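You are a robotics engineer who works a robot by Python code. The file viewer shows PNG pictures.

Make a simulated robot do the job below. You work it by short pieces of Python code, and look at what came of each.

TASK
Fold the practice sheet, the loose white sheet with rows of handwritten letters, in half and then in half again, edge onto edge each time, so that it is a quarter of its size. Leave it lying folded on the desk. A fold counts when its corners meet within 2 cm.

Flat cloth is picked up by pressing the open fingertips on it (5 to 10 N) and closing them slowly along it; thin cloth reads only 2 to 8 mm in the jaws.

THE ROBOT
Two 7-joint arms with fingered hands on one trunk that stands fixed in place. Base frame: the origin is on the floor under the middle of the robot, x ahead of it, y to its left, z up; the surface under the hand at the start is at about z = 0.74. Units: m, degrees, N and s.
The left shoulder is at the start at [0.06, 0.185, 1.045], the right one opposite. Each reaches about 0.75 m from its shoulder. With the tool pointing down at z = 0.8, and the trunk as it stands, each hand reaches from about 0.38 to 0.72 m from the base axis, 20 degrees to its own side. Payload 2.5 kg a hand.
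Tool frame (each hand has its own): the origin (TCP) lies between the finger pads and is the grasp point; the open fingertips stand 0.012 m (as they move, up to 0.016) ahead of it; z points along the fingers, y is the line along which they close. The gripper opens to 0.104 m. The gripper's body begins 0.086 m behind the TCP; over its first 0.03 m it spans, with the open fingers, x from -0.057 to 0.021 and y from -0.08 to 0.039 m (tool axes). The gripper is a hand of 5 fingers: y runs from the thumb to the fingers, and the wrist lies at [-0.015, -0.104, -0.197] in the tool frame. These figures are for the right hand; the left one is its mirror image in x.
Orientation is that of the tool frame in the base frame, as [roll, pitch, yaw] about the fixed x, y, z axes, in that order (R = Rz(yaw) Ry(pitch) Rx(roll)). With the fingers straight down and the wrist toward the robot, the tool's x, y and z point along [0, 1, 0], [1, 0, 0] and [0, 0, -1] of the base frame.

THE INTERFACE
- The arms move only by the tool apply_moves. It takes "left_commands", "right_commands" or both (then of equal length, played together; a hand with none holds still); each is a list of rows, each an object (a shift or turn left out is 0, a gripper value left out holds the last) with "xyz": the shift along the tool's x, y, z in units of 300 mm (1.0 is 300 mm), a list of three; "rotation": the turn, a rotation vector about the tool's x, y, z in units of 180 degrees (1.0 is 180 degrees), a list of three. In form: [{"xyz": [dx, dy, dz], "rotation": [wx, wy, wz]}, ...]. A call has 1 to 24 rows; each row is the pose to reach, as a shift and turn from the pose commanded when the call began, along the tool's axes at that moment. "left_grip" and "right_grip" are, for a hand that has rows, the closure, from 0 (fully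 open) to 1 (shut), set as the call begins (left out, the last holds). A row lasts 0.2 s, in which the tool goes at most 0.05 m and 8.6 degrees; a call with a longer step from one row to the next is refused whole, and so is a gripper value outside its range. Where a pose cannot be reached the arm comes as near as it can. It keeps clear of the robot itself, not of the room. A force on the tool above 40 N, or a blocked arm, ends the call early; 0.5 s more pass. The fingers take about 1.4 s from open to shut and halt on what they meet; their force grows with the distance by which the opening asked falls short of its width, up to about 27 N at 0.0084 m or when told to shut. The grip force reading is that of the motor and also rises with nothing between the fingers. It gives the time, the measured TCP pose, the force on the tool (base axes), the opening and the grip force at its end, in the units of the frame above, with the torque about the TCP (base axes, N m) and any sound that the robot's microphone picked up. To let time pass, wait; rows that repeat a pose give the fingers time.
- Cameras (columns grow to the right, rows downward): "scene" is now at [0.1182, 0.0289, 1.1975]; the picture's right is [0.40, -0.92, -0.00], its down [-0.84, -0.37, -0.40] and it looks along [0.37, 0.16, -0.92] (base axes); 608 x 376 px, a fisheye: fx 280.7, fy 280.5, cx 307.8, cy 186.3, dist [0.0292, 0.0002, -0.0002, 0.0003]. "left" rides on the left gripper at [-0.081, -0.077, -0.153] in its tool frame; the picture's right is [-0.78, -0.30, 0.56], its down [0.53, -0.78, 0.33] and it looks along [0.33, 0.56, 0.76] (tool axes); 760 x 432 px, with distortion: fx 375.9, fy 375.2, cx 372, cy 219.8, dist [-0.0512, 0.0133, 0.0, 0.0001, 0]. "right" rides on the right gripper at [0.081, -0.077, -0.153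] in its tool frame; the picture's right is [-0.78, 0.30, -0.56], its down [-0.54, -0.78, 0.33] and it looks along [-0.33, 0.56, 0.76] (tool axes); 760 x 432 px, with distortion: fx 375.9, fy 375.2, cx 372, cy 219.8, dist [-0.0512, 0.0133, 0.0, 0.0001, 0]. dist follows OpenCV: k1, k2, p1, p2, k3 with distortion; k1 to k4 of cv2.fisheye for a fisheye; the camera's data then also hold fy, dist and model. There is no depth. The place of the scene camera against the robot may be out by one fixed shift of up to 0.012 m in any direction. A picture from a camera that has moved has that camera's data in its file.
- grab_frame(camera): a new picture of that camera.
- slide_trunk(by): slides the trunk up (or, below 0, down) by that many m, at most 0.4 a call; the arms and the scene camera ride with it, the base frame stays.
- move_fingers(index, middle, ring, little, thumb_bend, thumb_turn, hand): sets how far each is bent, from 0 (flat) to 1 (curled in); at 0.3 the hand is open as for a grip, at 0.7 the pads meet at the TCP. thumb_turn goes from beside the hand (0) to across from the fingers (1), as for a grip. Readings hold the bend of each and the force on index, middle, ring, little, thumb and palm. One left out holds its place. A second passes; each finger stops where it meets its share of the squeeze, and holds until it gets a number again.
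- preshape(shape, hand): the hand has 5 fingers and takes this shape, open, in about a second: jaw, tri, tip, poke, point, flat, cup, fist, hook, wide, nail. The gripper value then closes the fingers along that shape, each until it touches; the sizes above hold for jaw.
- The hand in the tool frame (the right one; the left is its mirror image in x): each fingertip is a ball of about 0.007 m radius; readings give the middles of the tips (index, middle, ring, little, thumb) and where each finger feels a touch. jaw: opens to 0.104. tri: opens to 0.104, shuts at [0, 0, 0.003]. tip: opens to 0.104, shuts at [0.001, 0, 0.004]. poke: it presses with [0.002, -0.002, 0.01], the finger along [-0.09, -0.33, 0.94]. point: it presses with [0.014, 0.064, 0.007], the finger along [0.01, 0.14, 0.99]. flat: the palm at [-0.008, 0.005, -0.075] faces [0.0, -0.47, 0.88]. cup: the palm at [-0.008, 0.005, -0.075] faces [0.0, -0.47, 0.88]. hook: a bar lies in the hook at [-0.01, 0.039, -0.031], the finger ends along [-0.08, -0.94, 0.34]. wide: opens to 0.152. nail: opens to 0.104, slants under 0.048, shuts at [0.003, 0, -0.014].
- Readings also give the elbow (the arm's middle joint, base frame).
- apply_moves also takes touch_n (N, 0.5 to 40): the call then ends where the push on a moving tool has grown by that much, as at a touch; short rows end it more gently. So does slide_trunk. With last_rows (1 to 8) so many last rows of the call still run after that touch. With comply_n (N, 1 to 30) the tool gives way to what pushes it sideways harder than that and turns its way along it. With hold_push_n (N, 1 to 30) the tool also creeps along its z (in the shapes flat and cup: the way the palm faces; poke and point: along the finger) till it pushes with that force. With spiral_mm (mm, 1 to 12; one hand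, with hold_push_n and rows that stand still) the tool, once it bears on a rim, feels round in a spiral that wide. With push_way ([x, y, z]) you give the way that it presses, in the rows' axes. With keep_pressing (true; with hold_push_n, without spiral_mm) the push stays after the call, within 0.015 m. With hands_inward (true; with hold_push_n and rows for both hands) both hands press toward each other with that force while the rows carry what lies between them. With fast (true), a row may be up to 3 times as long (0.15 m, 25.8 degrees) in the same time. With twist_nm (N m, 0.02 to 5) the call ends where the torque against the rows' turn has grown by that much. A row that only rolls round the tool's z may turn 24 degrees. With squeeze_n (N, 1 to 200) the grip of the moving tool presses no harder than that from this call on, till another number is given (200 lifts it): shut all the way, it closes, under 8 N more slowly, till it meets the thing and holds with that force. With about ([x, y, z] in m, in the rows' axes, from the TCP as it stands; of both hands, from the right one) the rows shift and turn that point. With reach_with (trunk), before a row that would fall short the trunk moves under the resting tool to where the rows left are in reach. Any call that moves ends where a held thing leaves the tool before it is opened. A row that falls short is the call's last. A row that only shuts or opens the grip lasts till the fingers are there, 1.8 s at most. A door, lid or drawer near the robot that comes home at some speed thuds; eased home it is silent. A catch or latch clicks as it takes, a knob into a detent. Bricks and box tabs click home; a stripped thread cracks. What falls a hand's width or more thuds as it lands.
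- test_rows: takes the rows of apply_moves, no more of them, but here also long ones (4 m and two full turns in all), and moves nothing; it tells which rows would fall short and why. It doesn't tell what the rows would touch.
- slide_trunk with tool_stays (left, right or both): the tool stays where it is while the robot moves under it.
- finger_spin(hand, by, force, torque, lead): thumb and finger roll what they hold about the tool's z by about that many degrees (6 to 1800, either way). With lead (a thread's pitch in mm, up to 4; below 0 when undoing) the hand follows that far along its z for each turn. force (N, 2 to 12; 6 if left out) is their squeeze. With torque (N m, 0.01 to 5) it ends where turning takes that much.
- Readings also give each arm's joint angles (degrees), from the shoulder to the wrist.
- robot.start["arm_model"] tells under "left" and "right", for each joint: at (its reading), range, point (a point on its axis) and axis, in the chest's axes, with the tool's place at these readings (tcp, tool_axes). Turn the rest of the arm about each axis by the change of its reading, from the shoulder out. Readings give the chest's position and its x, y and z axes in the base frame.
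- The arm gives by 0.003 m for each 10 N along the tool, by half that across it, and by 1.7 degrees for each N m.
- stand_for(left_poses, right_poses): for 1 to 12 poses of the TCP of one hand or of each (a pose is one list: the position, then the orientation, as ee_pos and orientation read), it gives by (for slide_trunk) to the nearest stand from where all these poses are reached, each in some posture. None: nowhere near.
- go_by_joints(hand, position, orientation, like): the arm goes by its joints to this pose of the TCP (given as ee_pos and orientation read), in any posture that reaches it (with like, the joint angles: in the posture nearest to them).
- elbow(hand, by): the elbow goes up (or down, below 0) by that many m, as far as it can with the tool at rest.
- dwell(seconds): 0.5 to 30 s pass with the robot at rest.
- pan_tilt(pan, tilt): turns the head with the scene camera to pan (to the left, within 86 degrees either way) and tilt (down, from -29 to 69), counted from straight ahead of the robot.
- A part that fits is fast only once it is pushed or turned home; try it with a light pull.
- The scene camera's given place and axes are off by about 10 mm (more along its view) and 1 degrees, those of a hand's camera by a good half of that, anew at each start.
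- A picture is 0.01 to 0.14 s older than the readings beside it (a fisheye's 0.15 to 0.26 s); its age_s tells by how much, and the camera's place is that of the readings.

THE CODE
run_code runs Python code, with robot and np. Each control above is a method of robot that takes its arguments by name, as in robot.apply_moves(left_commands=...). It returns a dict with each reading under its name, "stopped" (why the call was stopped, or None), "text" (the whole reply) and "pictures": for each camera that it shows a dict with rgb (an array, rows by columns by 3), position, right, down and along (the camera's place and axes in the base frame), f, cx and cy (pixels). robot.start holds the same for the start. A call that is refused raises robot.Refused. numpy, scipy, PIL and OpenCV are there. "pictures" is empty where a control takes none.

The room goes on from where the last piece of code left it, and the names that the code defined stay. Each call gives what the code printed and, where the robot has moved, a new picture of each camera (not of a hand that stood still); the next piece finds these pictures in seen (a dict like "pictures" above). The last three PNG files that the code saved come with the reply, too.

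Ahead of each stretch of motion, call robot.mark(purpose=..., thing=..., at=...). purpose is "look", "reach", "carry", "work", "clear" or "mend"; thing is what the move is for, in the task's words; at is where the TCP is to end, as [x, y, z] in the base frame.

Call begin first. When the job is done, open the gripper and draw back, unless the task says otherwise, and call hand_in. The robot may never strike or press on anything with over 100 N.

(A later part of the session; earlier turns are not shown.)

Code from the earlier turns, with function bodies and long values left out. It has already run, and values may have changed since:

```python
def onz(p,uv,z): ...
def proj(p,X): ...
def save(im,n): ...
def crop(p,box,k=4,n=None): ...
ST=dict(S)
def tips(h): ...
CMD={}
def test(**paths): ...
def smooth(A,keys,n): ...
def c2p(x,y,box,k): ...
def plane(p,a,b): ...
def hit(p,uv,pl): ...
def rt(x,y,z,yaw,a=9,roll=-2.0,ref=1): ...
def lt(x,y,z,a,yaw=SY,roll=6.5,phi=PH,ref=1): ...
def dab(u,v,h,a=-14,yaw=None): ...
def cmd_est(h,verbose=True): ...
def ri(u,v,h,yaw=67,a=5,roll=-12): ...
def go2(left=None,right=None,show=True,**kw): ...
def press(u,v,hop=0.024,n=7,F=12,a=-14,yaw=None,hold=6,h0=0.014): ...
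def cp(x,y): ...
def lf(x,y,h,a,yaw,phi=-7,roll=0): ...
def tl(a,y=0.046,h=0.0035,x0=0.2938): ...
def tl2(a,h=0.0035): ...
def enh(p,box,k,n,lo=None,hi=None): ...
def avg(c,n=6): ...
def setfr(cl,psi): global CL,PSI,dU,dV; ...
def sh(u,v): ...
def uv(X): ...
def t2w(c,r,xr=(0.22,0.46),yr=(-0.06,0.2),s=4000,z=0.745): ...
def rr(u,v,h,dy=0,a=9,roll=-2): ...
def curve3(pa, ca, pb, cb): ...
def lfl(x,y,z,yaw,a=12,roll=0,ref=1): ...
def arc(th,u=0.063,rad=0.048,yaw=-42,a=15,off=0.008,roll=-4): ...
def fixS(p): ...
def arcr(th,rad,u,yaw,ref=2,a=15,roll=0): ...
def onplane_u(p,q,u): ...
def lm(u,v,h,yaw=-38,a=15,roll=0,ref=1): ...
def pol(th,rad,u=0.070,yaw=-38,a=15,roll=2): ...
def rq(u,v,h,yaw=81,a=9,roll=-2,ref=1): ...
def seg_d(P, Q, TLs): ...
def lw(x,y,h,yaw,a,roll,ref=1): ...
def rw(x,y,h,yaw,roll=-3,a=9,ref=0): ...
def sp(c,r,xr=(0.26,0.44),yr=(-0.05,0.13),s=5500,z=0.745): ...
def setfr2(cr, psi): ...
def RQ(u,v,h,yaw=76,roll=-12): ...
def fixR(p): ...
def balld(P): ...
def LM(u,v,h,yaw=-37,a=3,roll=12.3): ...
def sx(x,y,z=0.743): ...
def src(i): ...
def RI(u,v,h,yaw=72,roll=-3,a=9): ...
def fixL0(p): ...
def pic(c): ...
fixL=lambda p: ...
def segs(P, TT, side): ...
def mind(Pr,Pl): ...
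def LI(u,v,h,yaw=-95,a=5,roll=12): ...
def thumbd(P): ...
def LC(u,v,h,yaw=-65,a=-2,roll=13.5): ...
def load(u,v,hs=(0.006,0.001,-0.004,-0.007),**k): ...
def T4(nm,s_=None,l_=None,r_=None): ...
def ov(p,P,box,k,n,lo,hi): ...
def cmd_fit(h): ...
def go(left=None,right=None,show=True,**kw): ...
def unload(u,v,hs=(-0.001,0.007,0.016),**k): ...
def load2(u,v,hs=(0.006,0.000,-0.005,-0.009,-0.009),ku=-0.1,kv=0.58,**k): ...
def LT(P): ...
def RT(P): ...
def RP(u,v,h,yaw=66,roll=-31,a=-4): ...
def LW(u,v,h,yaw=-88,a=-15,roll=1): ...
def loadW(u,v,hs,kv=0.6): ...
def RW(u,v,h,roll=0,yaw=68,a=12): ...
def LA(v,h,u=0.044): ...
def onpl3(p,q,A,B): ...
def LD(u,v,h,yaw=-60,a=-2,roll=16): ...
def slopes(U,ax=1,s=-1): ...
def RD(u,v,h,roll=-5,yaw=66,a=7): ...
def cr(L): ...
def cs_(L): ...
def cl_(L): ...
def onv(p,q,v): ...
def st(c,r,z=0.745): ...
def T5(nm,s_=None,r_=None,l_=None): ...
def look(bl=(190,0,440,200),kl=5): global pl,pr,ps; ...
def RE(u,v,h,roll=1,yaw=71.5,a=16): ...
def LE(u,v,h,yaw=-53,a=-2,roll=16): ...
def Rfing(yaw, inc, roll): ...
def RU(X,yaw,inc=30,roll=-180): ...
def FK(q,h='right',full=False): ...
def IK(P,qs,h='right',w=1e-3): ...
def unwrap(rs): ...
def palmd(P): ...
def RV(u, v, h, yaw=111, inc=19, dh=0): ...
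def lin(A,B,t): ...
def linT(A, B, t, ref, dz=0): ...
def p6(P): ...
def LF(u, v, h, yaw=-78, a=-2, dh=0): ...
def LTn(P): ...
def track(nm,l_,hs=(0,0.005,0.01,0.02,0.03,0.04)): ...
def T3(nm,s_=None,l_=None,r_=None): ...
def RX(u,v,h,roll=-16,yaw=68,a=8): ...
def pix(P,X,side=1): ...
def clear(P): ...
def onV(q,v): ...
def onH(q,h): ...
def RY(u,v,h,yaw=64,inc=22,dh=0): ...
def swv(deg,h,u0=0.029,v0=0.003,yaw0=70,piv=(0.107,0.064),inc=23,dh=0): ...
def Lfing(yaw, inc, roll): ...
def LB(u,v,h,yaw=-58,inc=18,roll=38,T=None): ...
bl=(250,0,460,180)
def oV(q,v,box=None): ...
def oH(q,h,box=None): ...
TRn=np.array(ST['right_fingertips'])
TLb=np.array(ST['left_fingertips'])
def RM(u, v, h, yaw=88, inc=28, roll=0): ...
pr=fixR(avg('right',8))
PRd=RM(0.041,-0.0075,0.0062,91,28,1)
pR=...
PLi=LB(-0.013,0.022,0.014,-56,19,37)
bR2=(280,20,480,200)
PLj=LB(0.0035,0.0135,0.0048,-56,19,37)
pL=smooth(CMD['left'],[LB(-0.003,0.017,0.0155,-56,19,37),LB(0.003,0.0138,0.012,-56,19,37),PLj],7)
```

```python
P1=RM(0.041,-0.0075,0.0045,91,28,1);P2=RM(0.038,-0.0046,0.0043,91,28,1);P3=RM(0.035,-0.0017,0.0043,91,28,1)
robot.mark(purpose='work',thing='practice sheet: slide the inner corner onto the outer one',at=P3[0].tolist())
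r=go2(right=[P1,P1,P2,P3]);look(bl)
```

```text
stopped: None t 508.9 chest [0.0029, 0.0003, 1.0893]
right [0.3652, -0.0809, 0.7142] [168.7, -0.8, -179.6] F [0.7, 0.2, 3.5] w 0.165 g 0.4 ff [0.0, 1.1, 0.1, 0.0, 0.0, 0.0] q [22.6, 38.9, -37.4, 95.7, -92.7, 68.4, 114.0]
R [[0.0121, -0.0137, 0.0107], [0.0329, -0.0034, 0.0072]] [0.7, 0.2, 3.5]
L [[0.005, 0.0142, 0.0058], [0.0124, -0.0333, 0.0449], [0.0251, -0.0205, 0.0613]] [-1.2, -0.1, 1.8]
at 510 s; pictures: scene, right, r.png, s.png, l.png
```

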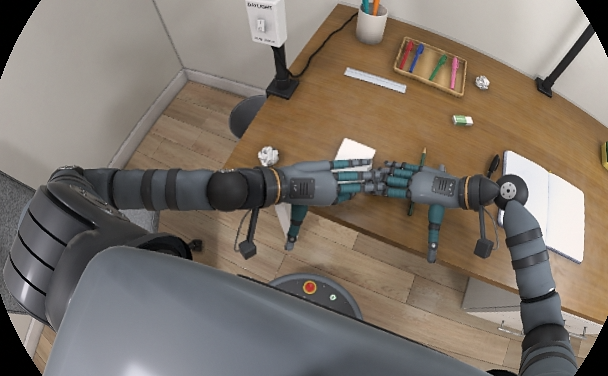

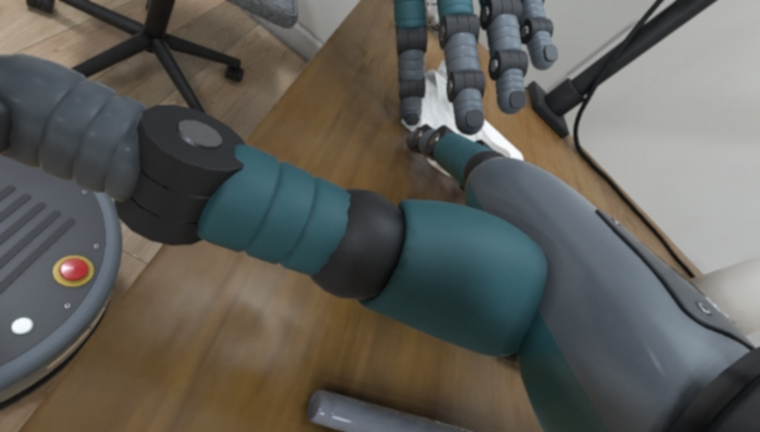

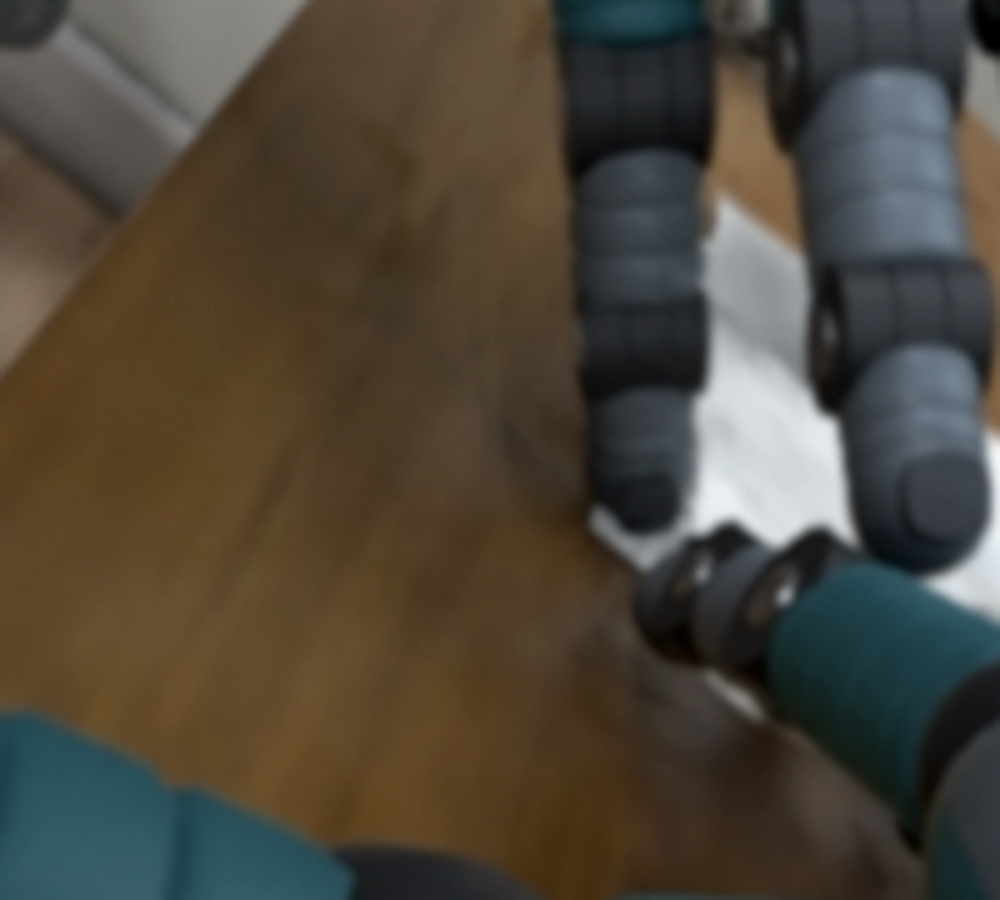

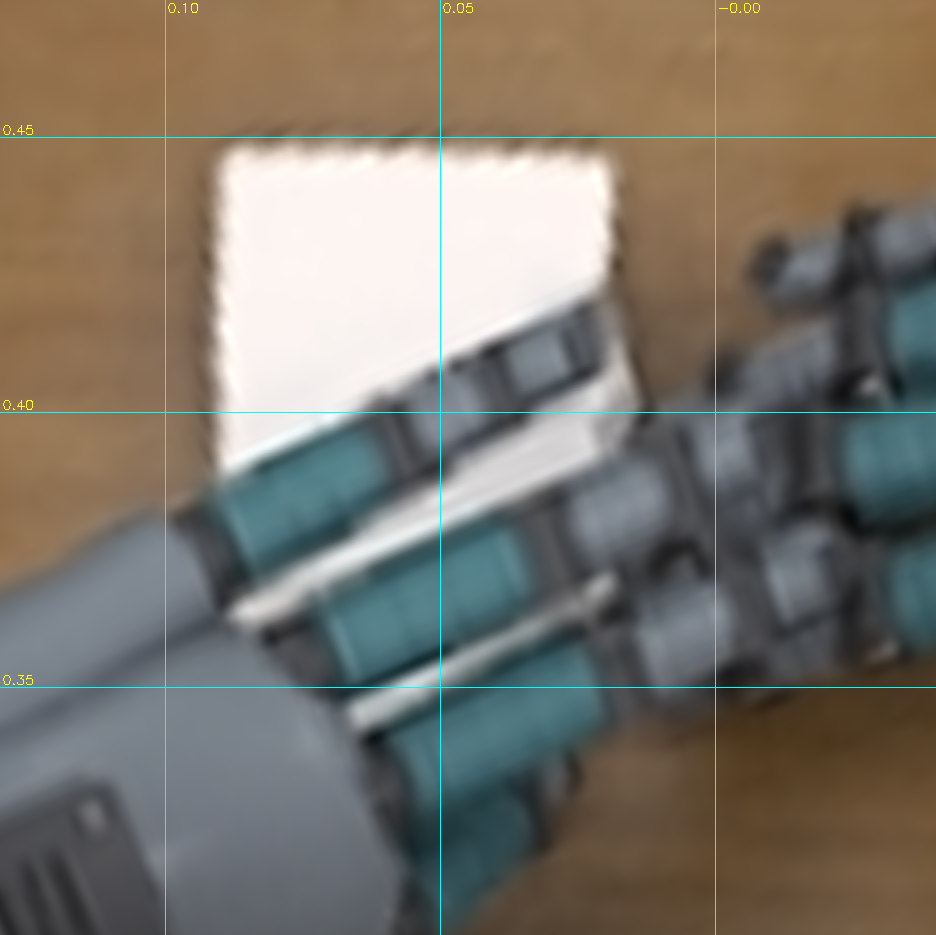

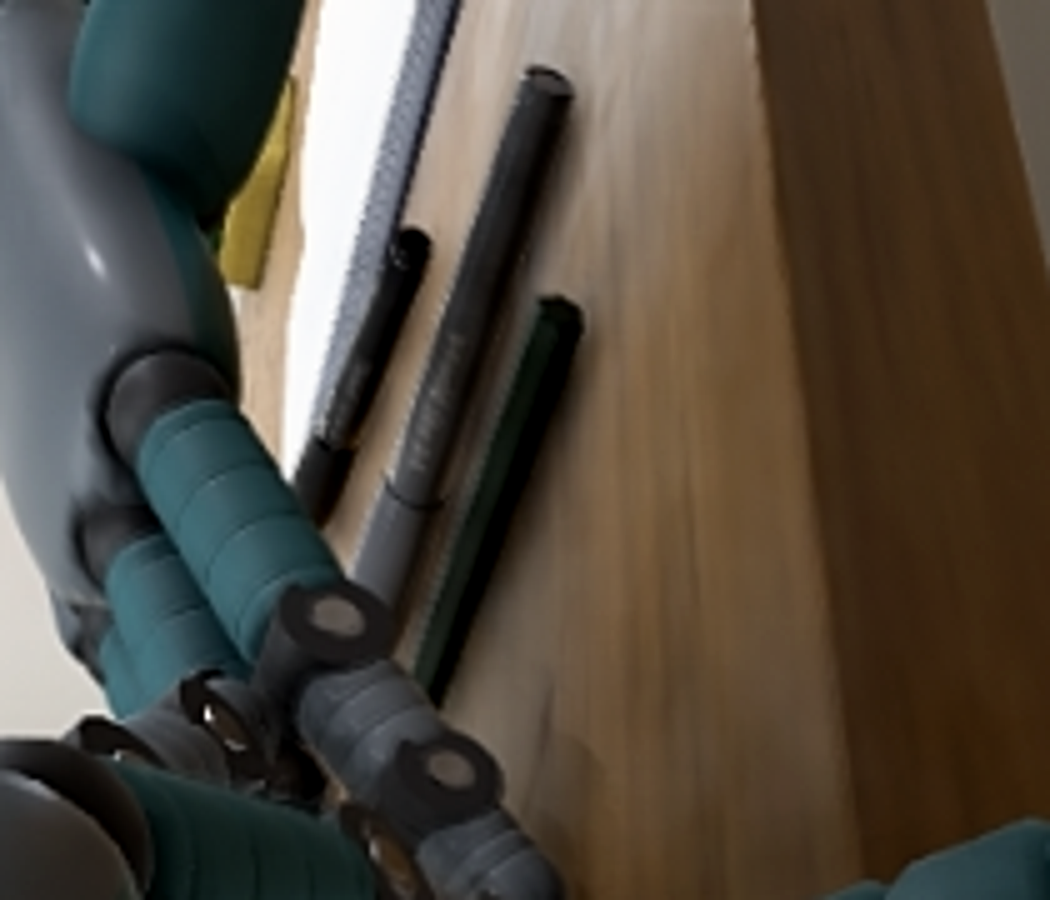

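```python
pr=fixR(avg('right',12));enh(pr,(385,50,530,185),8,'r.png',60,255)
pl=avg('left',6);save(pl['rgb'],'l.png')
print(ST['left_fingers'] if 'left_fingers' in ST else [k for k in ST.keys()])
```

```text
['stopped', 'text', 'clock', 'left_ee_pos', 'left_orientation', 'left_wrist_force', 'left_wrist_torque', 'left_width', 'left_grip_force', 'left_shape', 'left_bend', 'left_finger forces', 'left_fingertips', 'left_joint angles', 'left_elbow', 'right_ee_pos', 'right_orientation', 'right_wrist_force', 'right_wrist_torque', 'right_width', 'right_grip_force', 'right_shape', 'right_bend', 'right_finger forces', 'right_fingertips', 'right_joint angles', 'right_elbow', 'trunk travel left (down, up)', 'chest position', 'chest axes', 'head pan, tilt', 'pictures', 'arm_model', 'left_mean force', 'right_mean force', "right joints allow a turn about the tool's z of", 'stopped in row 9 (right hand)', 'right_still pressing with', "left joints allow a turn about the tool's z of", 'left_touch', 'stopped in row 2 (left hand)', 'stopped in row 8 (right hand)', 'stopped in row 5 (right hand)', 'right_touch', 'left_still pressing with', 'stopped in row 4 (right hand)', 'stopped in row 3 (right hand)', 'stopped in row 2 (right hand)', 'stopped in row 5 (left hand)', 'stopped in row 8 (left hand)', 'stopped in row 7 (right hand)', 'stopped in row 6 (left hand)', 'stopped in row 6 (right hand)', 'stopped in row 10 (right hand)', 'stopped in row 3 (left hand)', 'stopped in row 15 (right hand)', 'stopped in row 13 (right hand)', 'stopped in row 4 (left hand)', 'stopped in row 10 (left hand)', 'stopped in row 21 (right hand)']
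at 510 s; pictures: r.png, l.png
```

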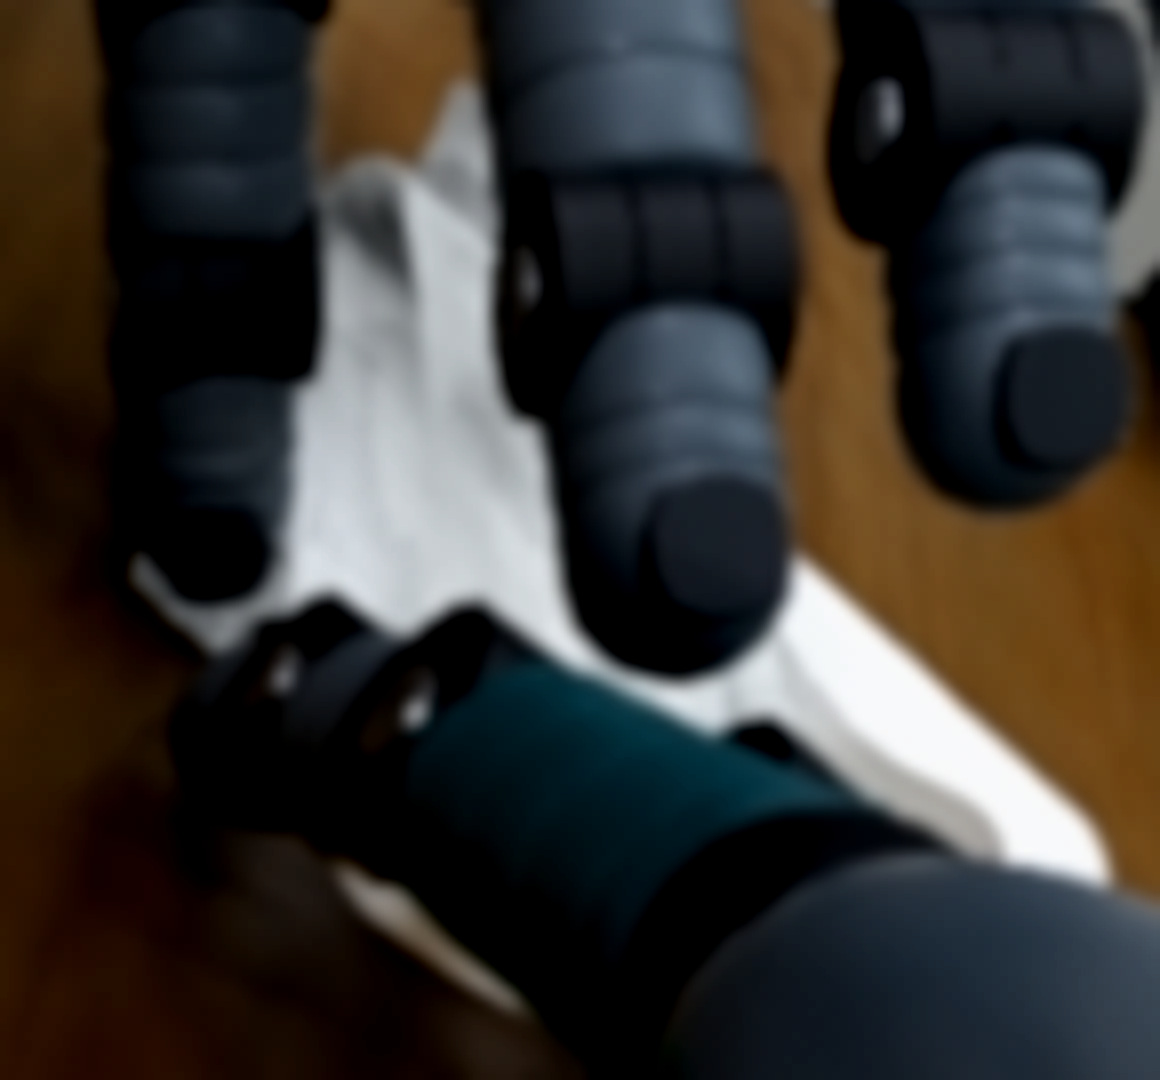

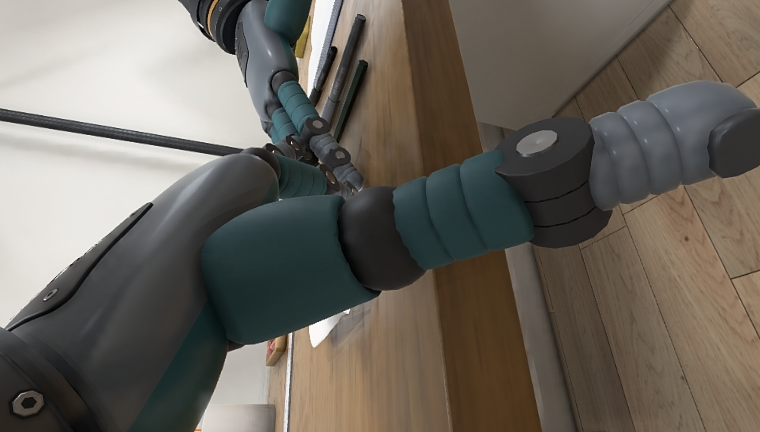

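```python
bx=(385,50,530,185)
def o8(q,h): return np.round(uv(np.ravel(onz(pr,c2p(*q,bx,8),0.74+h)))[0],4).tolist()
for n,q,h in [('LL',(133,565),0.003),('LLedge',(212,655),0.002),('ULedge',(278,590),0.006),('ULedge2',(295,420),0.006),('tip',(205,540),0.006),('ULopen',(335,872),0.003),('ULopen2',(520,1010),0.003),('loop',(380,160),0.015)]: print(n,o8(q,h))
ims=[]
for i in range(4):
    p=fixR(pic('right'));ims.append(crop(p,(385,50,530,185),4))
save(np.vstack([np.hstack(ims[:2]),np.hstack(ims[2:])]),'r.png')
print(ST['left_bend'],ST['left_finger forces'],ST['right_bend'])
```

```text
LL [0.0031, 0.0083, 0.003]
LLedge [0.0124, 0.0067, 0.002]
ULedge [0.015, 0.0145, 0.006]
ULedge2 [0.0147, 0.042, 0.006]
tip [0.0074, 0.0133, 0.006]
ULopen [0.0258, -0.0102, 0.003]
ULopen2 [0.0457, -0.0095, 0.003]
loop [0.0142, 0.0783, 0.015]
[0.36, 0.0, 0.0, 0.0, 0.03, 0.03] [0.7, 0.1, 0.0, 0.0, 0.0, 0.1] [0.05, 0.04, 0.05, 0.0, 0.05, 0.02]
at 510 s; pictures: r.png
```

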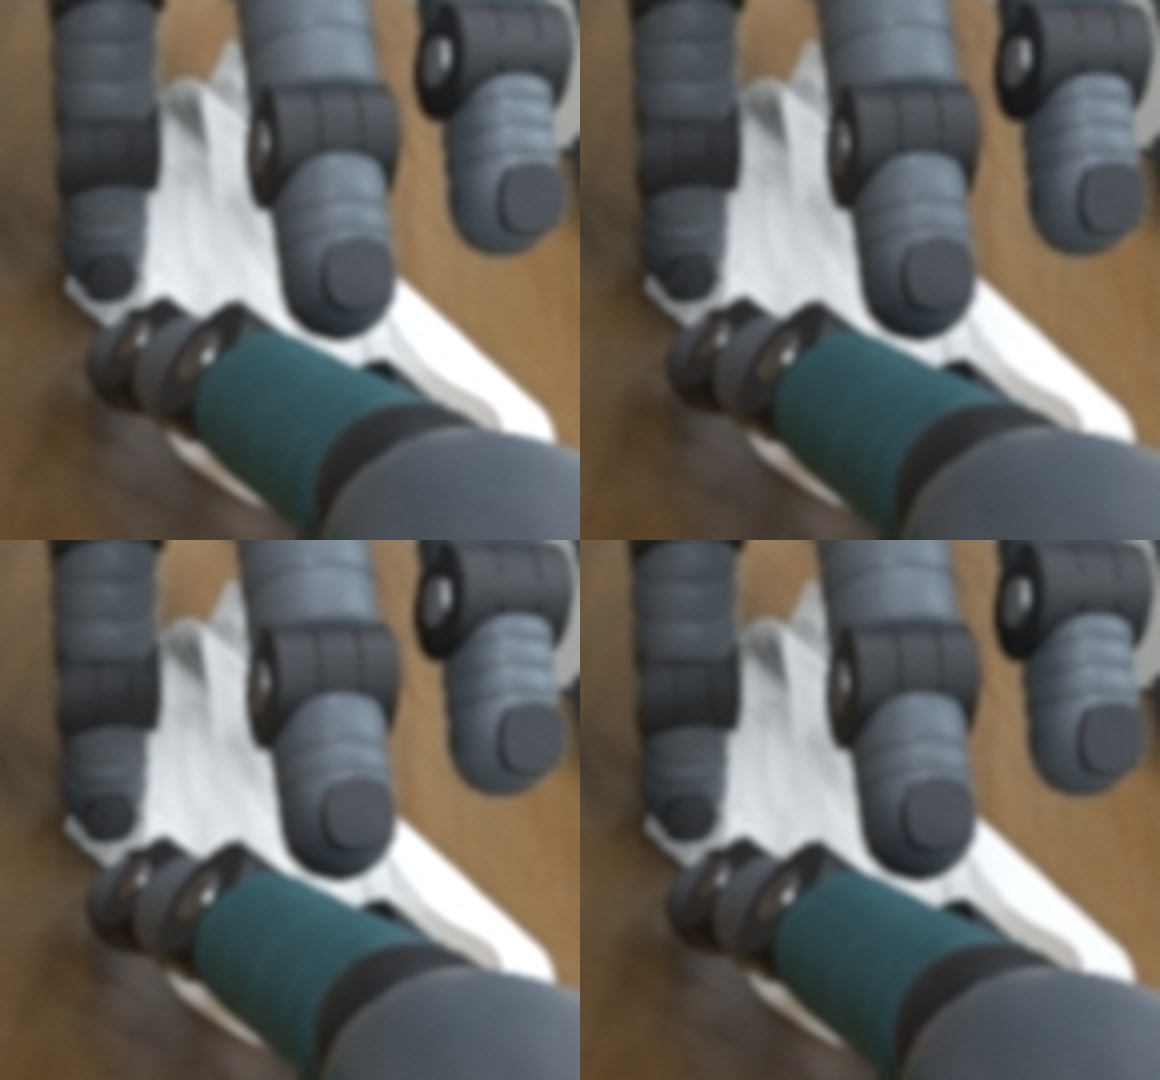

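```python
print(np.round(uv(tips('right')),4))
K1=RM(0.035,-0.003,0.0105,89,28,-3)
K2=RY(0.031,-0.0055,0.0135,75,26,-0.003)
for K in (K1,K2): print(np.round(uv(np.array([K[0]+K[1]@t for t in TRn])),4).tolist())
K1b=RM(0.035,-0.003,0.0105,89,28,5);print(np.round(uv(np.array([K1b[0]+K1b[1]@t for t in TRn])),4).tolist())
test(right=smooth(CMD['right'],[K1b,K2],6))
```

```text
[[ 0.0121 -0.0137  0.0107]
 [ 0.0329 -0.0034  0.0072]
 [ 0.0557 -0.0131  0.01  ]
 [ 0.0761 -0.0347  0.0222]
 [-0.0885 -0.1552  0.0536]]
[[0.0117, -0.0137, 0.0125], [0.035, -0.003, 0.0105], [0.0552, -0.0131, 0.0144], [0.0748, -0.0345, 0.0281], [-0.0914, -0.1546, 0.0517]]
[[0.031, -0.0055, 0.0135], [0.0562, -0.0014, 0.0105], [0.073, -0.0168, 0.0128], [0.0867, -0.0434, 0.0245], [-0.1047, -0.115, 0.0536]]
[[0.0114, -0.0122, 0.0153], [0.035, -0.003, 0.0105], [0.0548, -0.0145, 0.0119], [0.0745, -0.0372, 0.023], [-0.0951, -0.1465, 0.0664]]
every row is in reach
right fingertips at the last pose, as now bent (base frame): [[0.373, 0.013, 0.754], [0.397, 0.019, 0.752], [0.414, 0.003, 0.753], [0.43, -0.022, 0.765], [0.241, -0.102, 0.794]]
at 510 s; pictures: scene
```

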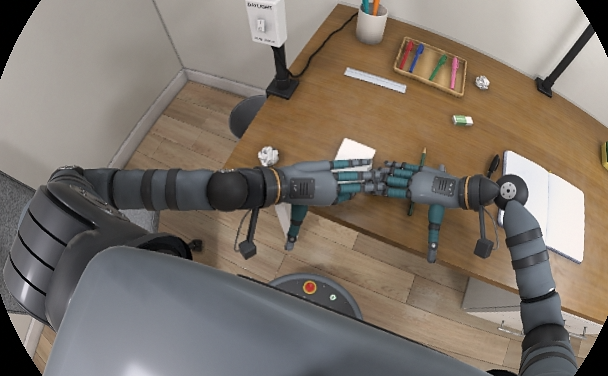

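```python
K1=RM(0.0365,-0.0035,0.0108,88,27,5)
K2=RY(0.030,-0.0065,0.0135,76,22,-0.003)
robot.mark(purpose='reach',thing='practice sheet: edge of the inner layer',at=K2[0].tolist())
r=go2(right=smooth(CMD['right'],[K1,K2],7));look(bl)
```

```text
stopped: None t 512.1 chest [0.0032, 0.0005, 1.0893]
right [0.3572, -0.0681, 0.7095] [163.5, -3.2, 164.9] F [-0.8, -0.5, -0.3] w 0.1647 g 0.1 ff [0.0, 0.0, 0.1, 0.0, 0.0, 0.1] q [11.6, 41.1, -33.1, 102.9, -95.8, 54.2, 124.8]
R [[0.0289, -0.006, 0.013], [0.0531, -0.0014, 0.011]] [-0.8, -0.5, -0.3]
L [[0.007, 0.0122, 0.0072], [0.0156, -0.0322, 0.0459], [0.0274, -0.0202, 0.0623]] [0.0, 0.6, 1.8]
at 512 s; pictures: scene, right, r.png, s.png, l.png
```

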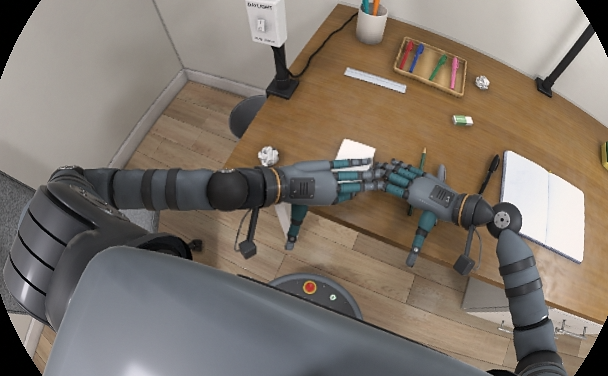

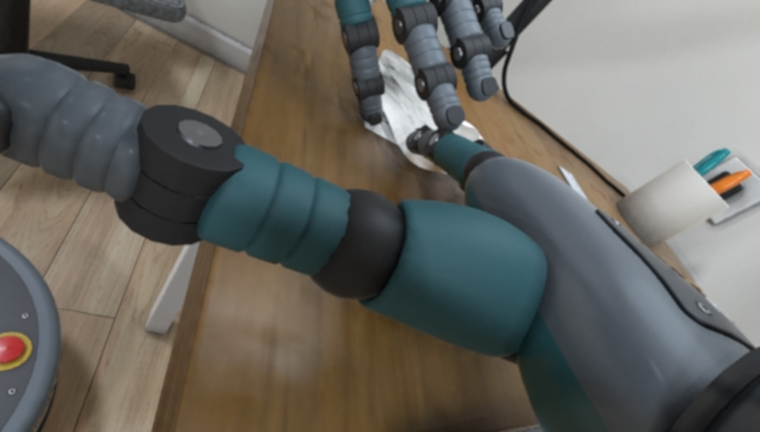

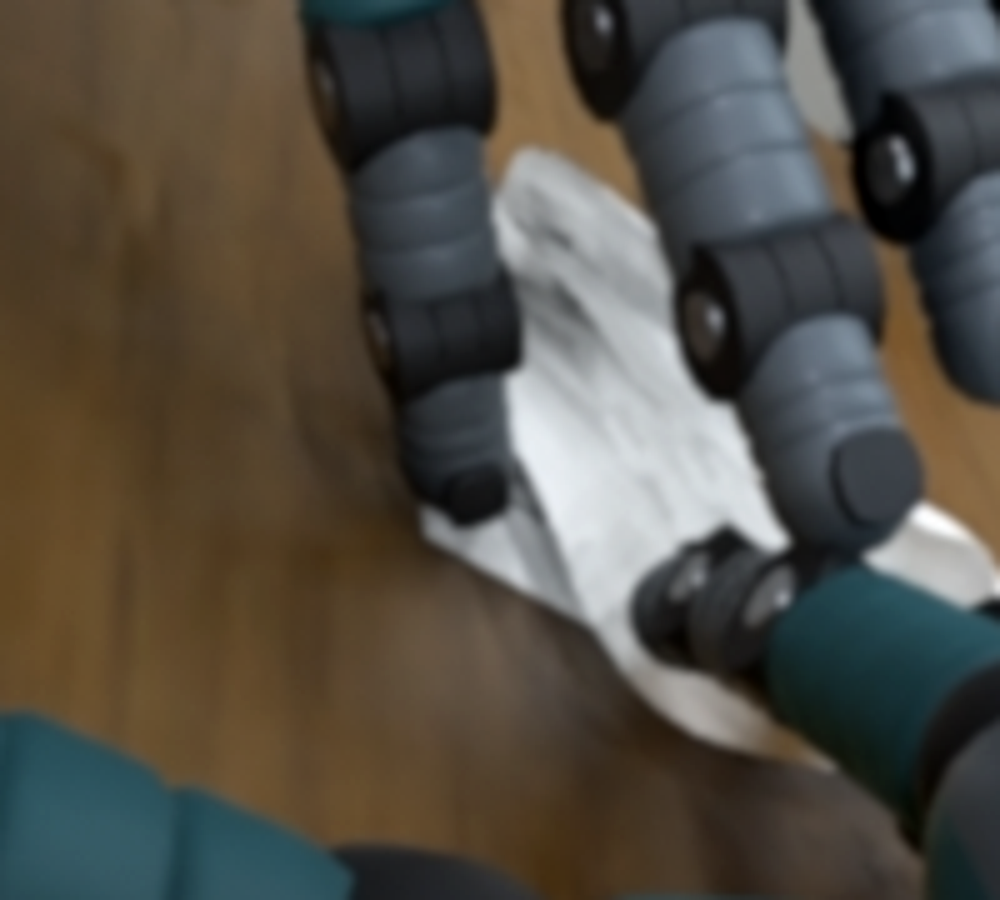

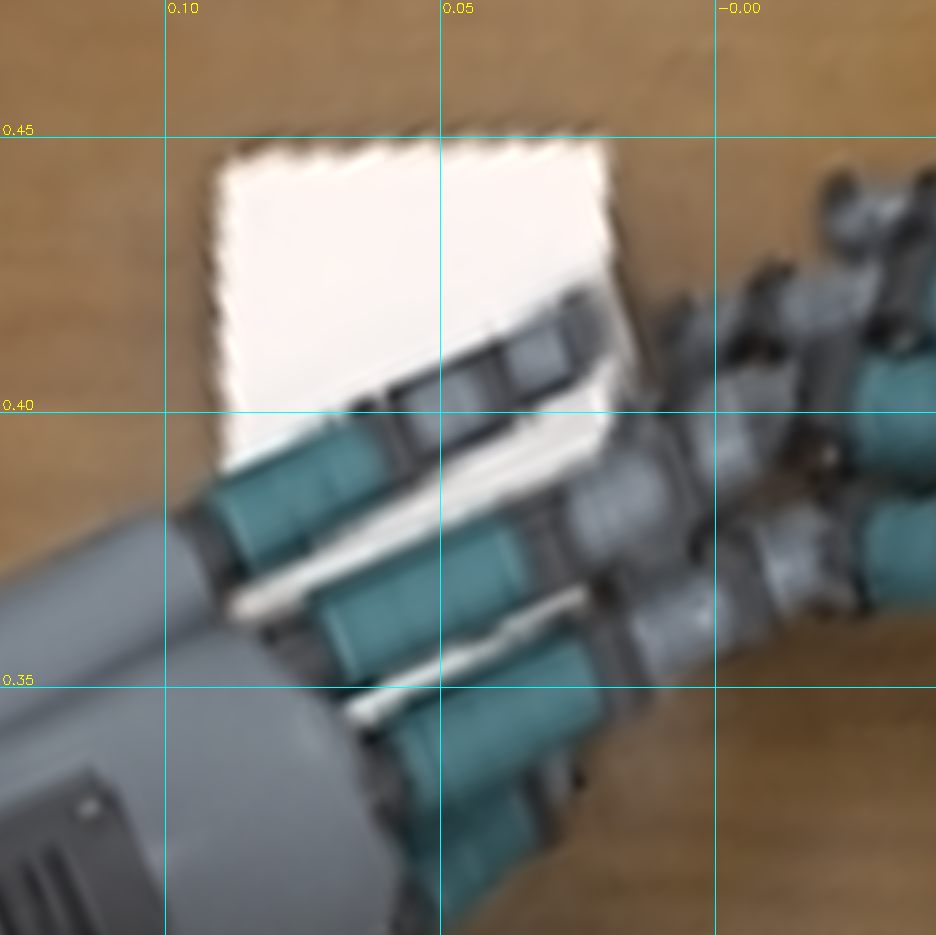

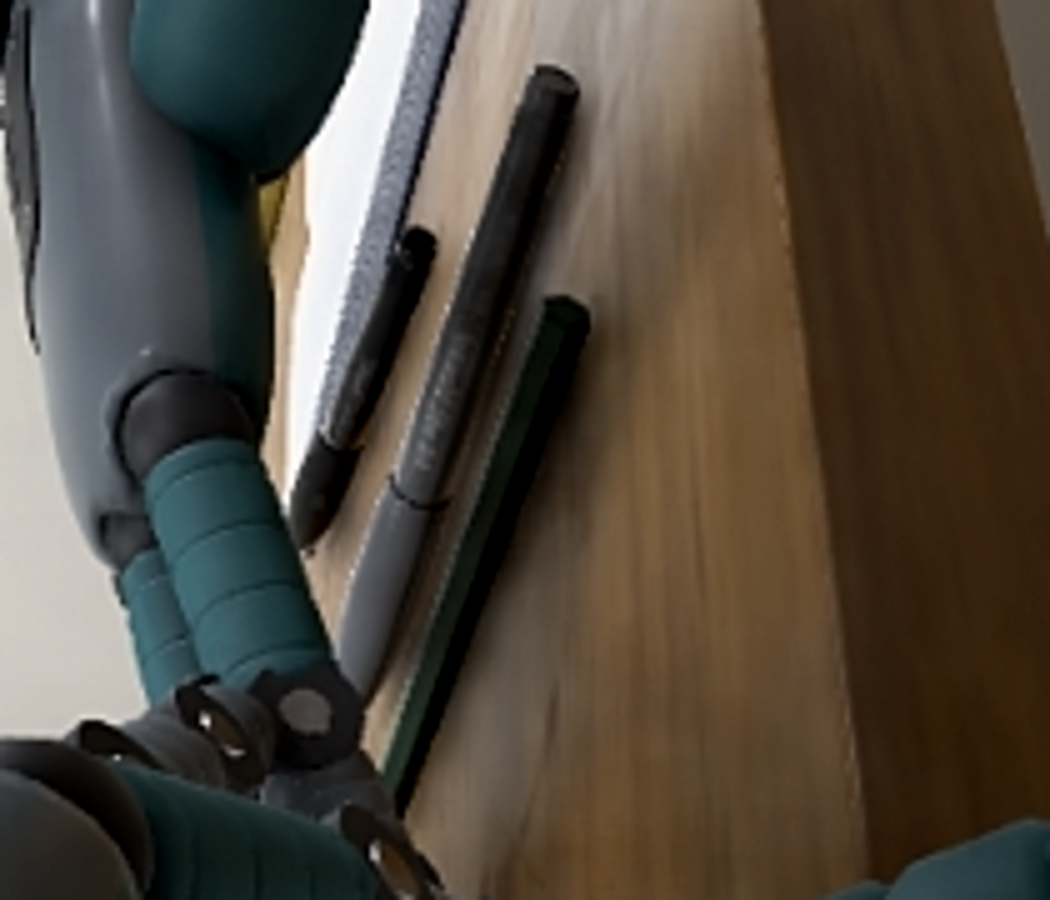

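```python
pr=fixR(avg('right',12));enh(pr,bR2,5,'r.png',20,255)
for n,q,hs in [('LL',(425,535),(0.002,0.004)),('LLedge',(590,625),(0.002,0.004)),('ULnear',(515,450),(0.004,0.008)),('ULnear2',(570,570),(0.004,0.008)),('UL',(690,735),(0.002,0.005,0.008)),('ULopen',(770,755),(0.002,0.005)),('ULopen2',(835,770),(0.002,0.005)),('Ltip',(455,480),(0.006,)),('Rtip',(675,618),(0.0135,))]:
    print(n,[oH(q,h) for h in hs])
for X in [CMD['left'][0]+CMD['left'][1]@TLb[0],CMD['right'][0]+CMD['right'][1]@TRn[0]]:
    print(np.round(uv(X),4),(np.ravel(proj(pr,X))-bR2[:2])*5)
```

```text
LL [[0.0032, 0.0044, 0.002], [0.0012, 0.0007, 0.004]]
LLedge [[0.0282, 0.0033, 0.002], [0.0257, -0.0005, 0.004]]
ULnear [[0.0207, 0.0326, 0.004], [0.0159, 0.0237, 0.008]]
ULnear2 [[0.0249, 0.0098, 0.004], [0.0199, 0.0019, 0.008]]
UL [[0.0411, -0.01, 0.002], [0.037, -0.0152, 0.005], [0.0328, -0.0204, 0.008]]
ULopen [[0.0563, -0.0055, 0.002], [0.0517, -0.0109, 0.005]]
ULopen2 [[0.0699, -0.0013, 0.002], [0.0648, -0.0067, 0.005]]
Ltip [[0.0061, 0.0126, 0.006]]
Rtip [[0.0293, -0.0073, 0.0135]]
[[0.0035 0.0135 0.0048]] [428.3452 471.1619]
[[ 0.03   -0.0065  0.0135]] [675.2503 613.6821]
at 512 s; pictures: r.png
```

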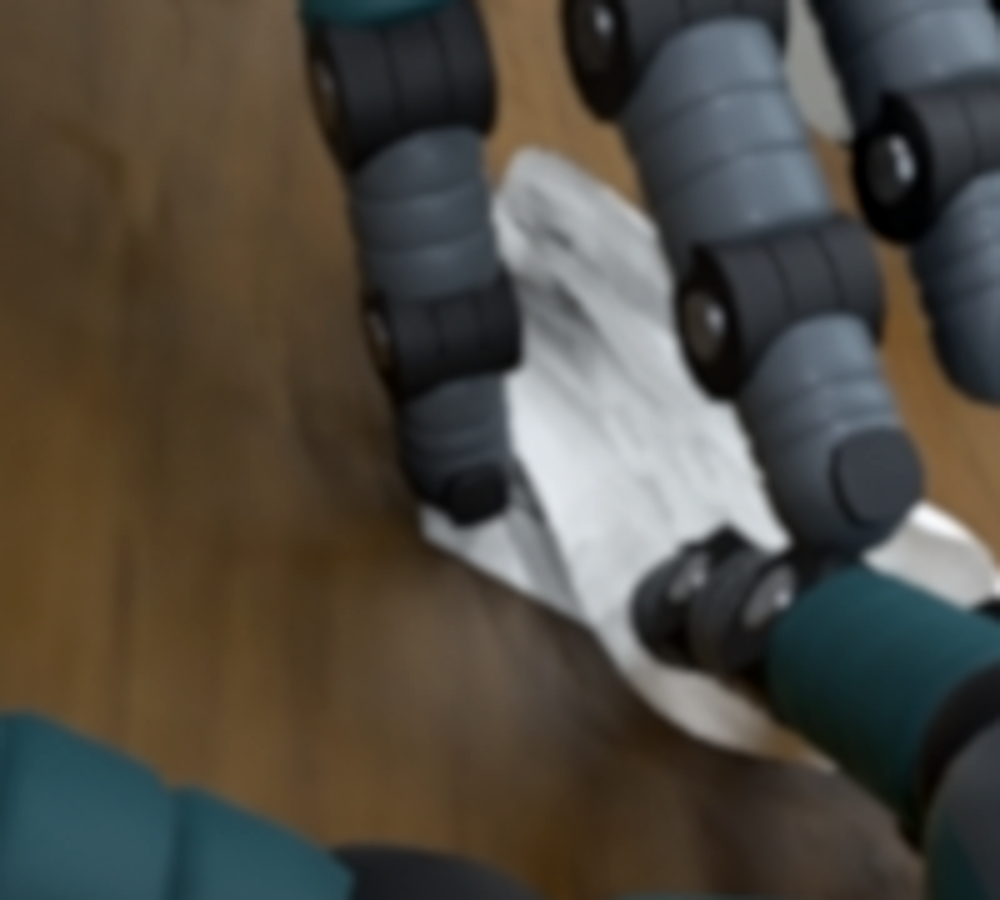

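```python
PRe=RY(0.0315,-0.0092,0.0048,76,22,0.0)
print(np.round(uv(np.array([PRe[0]+PRe[1]@t for t in TRn])),4).tolist())
robot.mark(purpose='work',thing='practice sheet: hold the inner layer',at=PRe[0].tolist())
r=go2(right=smooth(CMD['right'],[PRe],4)+[PRe]);look(bl)
```

```text
[[0.0315, -0.0092, 0.0048], [0.0566, -0.0036, 0.0048], [0.074, -0.0181, 0.0084], [0.0879, -0.0443, 0.0206], [-0.1008, -0.1279, 0.0255]]
stopped: None t 513.4 chest [0.0029, 0.0005, 1.0893]
right [0.3716, -0.0737, 0.7016] [163.0, 4.4, 167.9] F [-0.8, -0.5, 2.7] w 0.165 g 0.1 ff [0.0, 0.2, 0.0, 0.0, 0.0, 0.0] q [11.2, 40.9, -32.9, 101.6, -95.9, 51.9, 115.5]
R [[0.0332, -0.0099, 0.0058], [0.0566, -0.0055, 0.0066]] [-0.8, -0.5, 2.7]
L [[0.0068, 0.0122, 0.0071], [0.0136, -0.0328, 0.0461], [0.027, -0.0203, 0.0623]] [0.5, -0.4, 0.8]
at 513 s; pictures: scene, right, r.png, s.png, l.png
```

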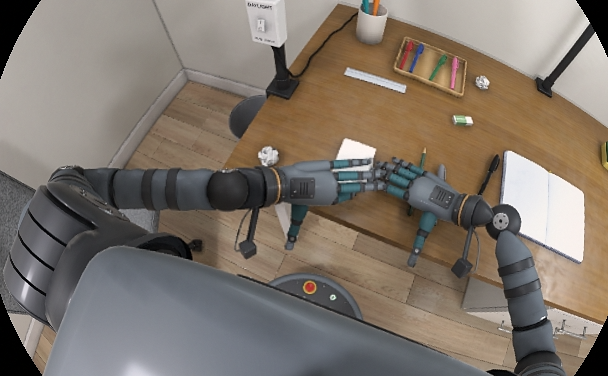

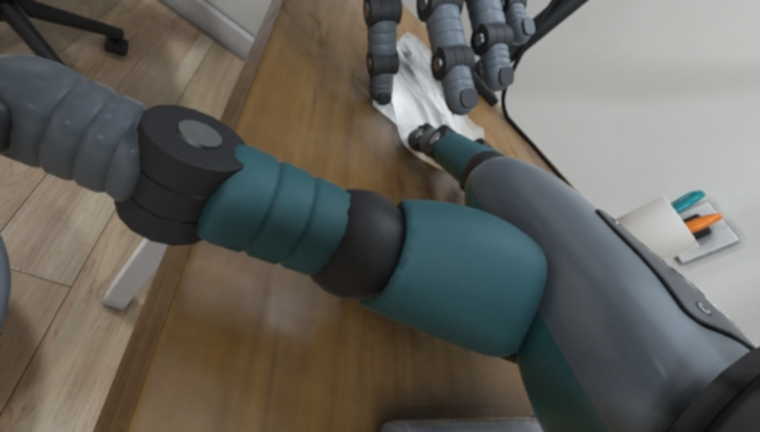

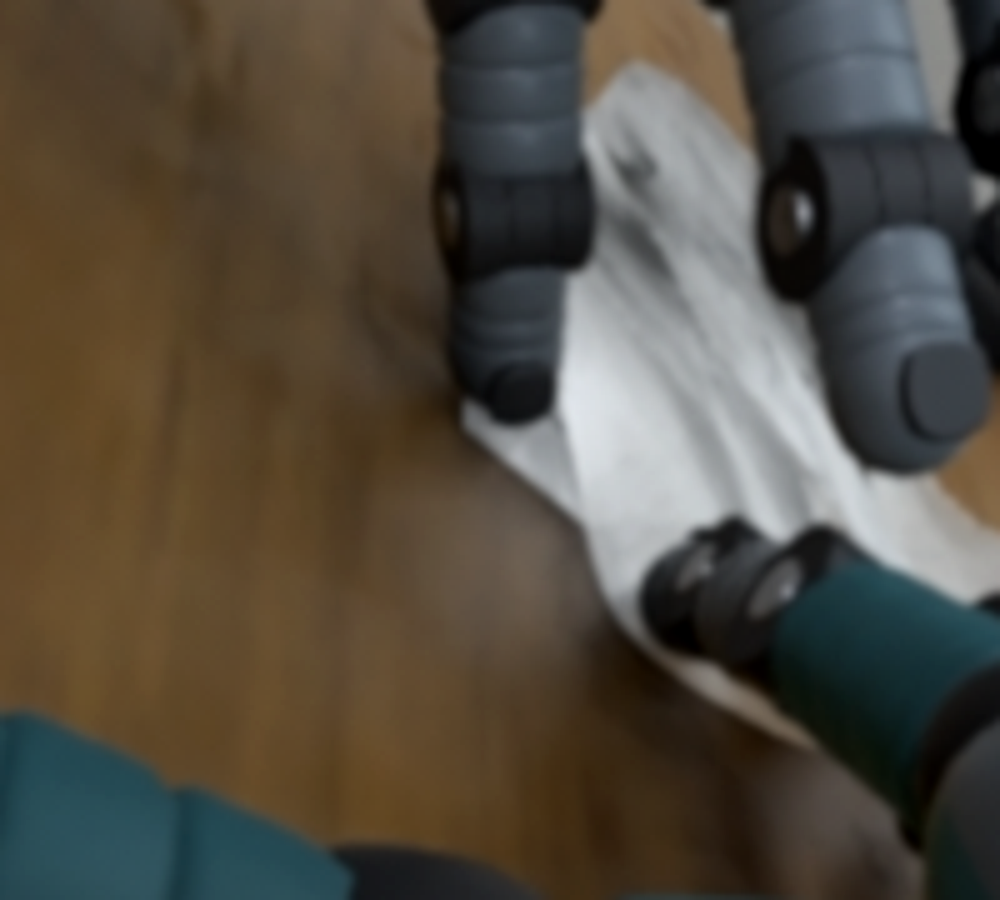

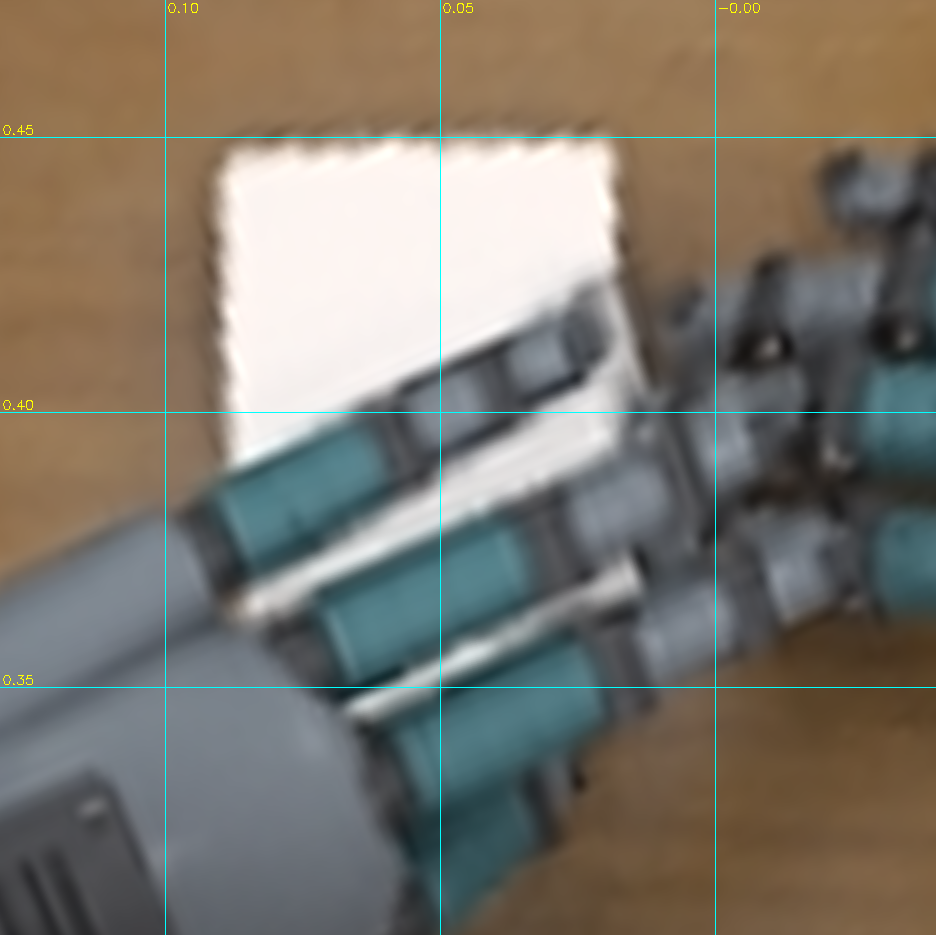

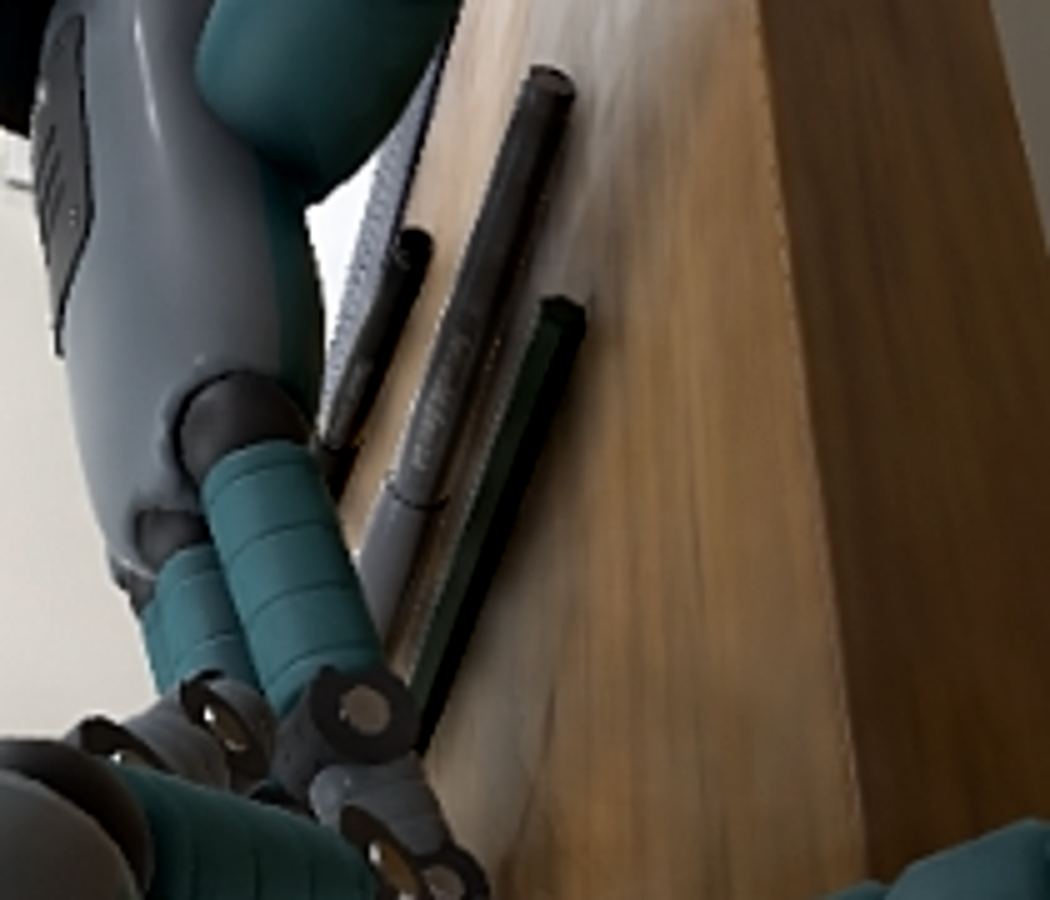

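```python
pr=fixR(avg('right',12));bx=(360,60,450,160);enh(pr,bx,10,'r.png',10,255)
def o10(q,h): return np.round(uv(np.ravel(onz(pr,c2p(*q,bx,10),0.74+h)))[0],4).tolist()
for X in [CMD['left'][0]+CMD['left'][1]@TLb[0],CMD['right'][0]+CMD['right'][1]@TRn[0]]:
    print(np.round(uv(X),4),(np.ravel(proj(pr,X))-bx[:2])*10)
print(np.round(uv(pr['position']),3))
```

```text
[[0.0035 0.0135 0.0048]] [160.4459 311.9838]
[[ 0.0315 -0.0092  0.0048]] [535.5943 798.6999]
[[-0.091 -0.186  0.079]]
at 513 s; pictures: r.png
```

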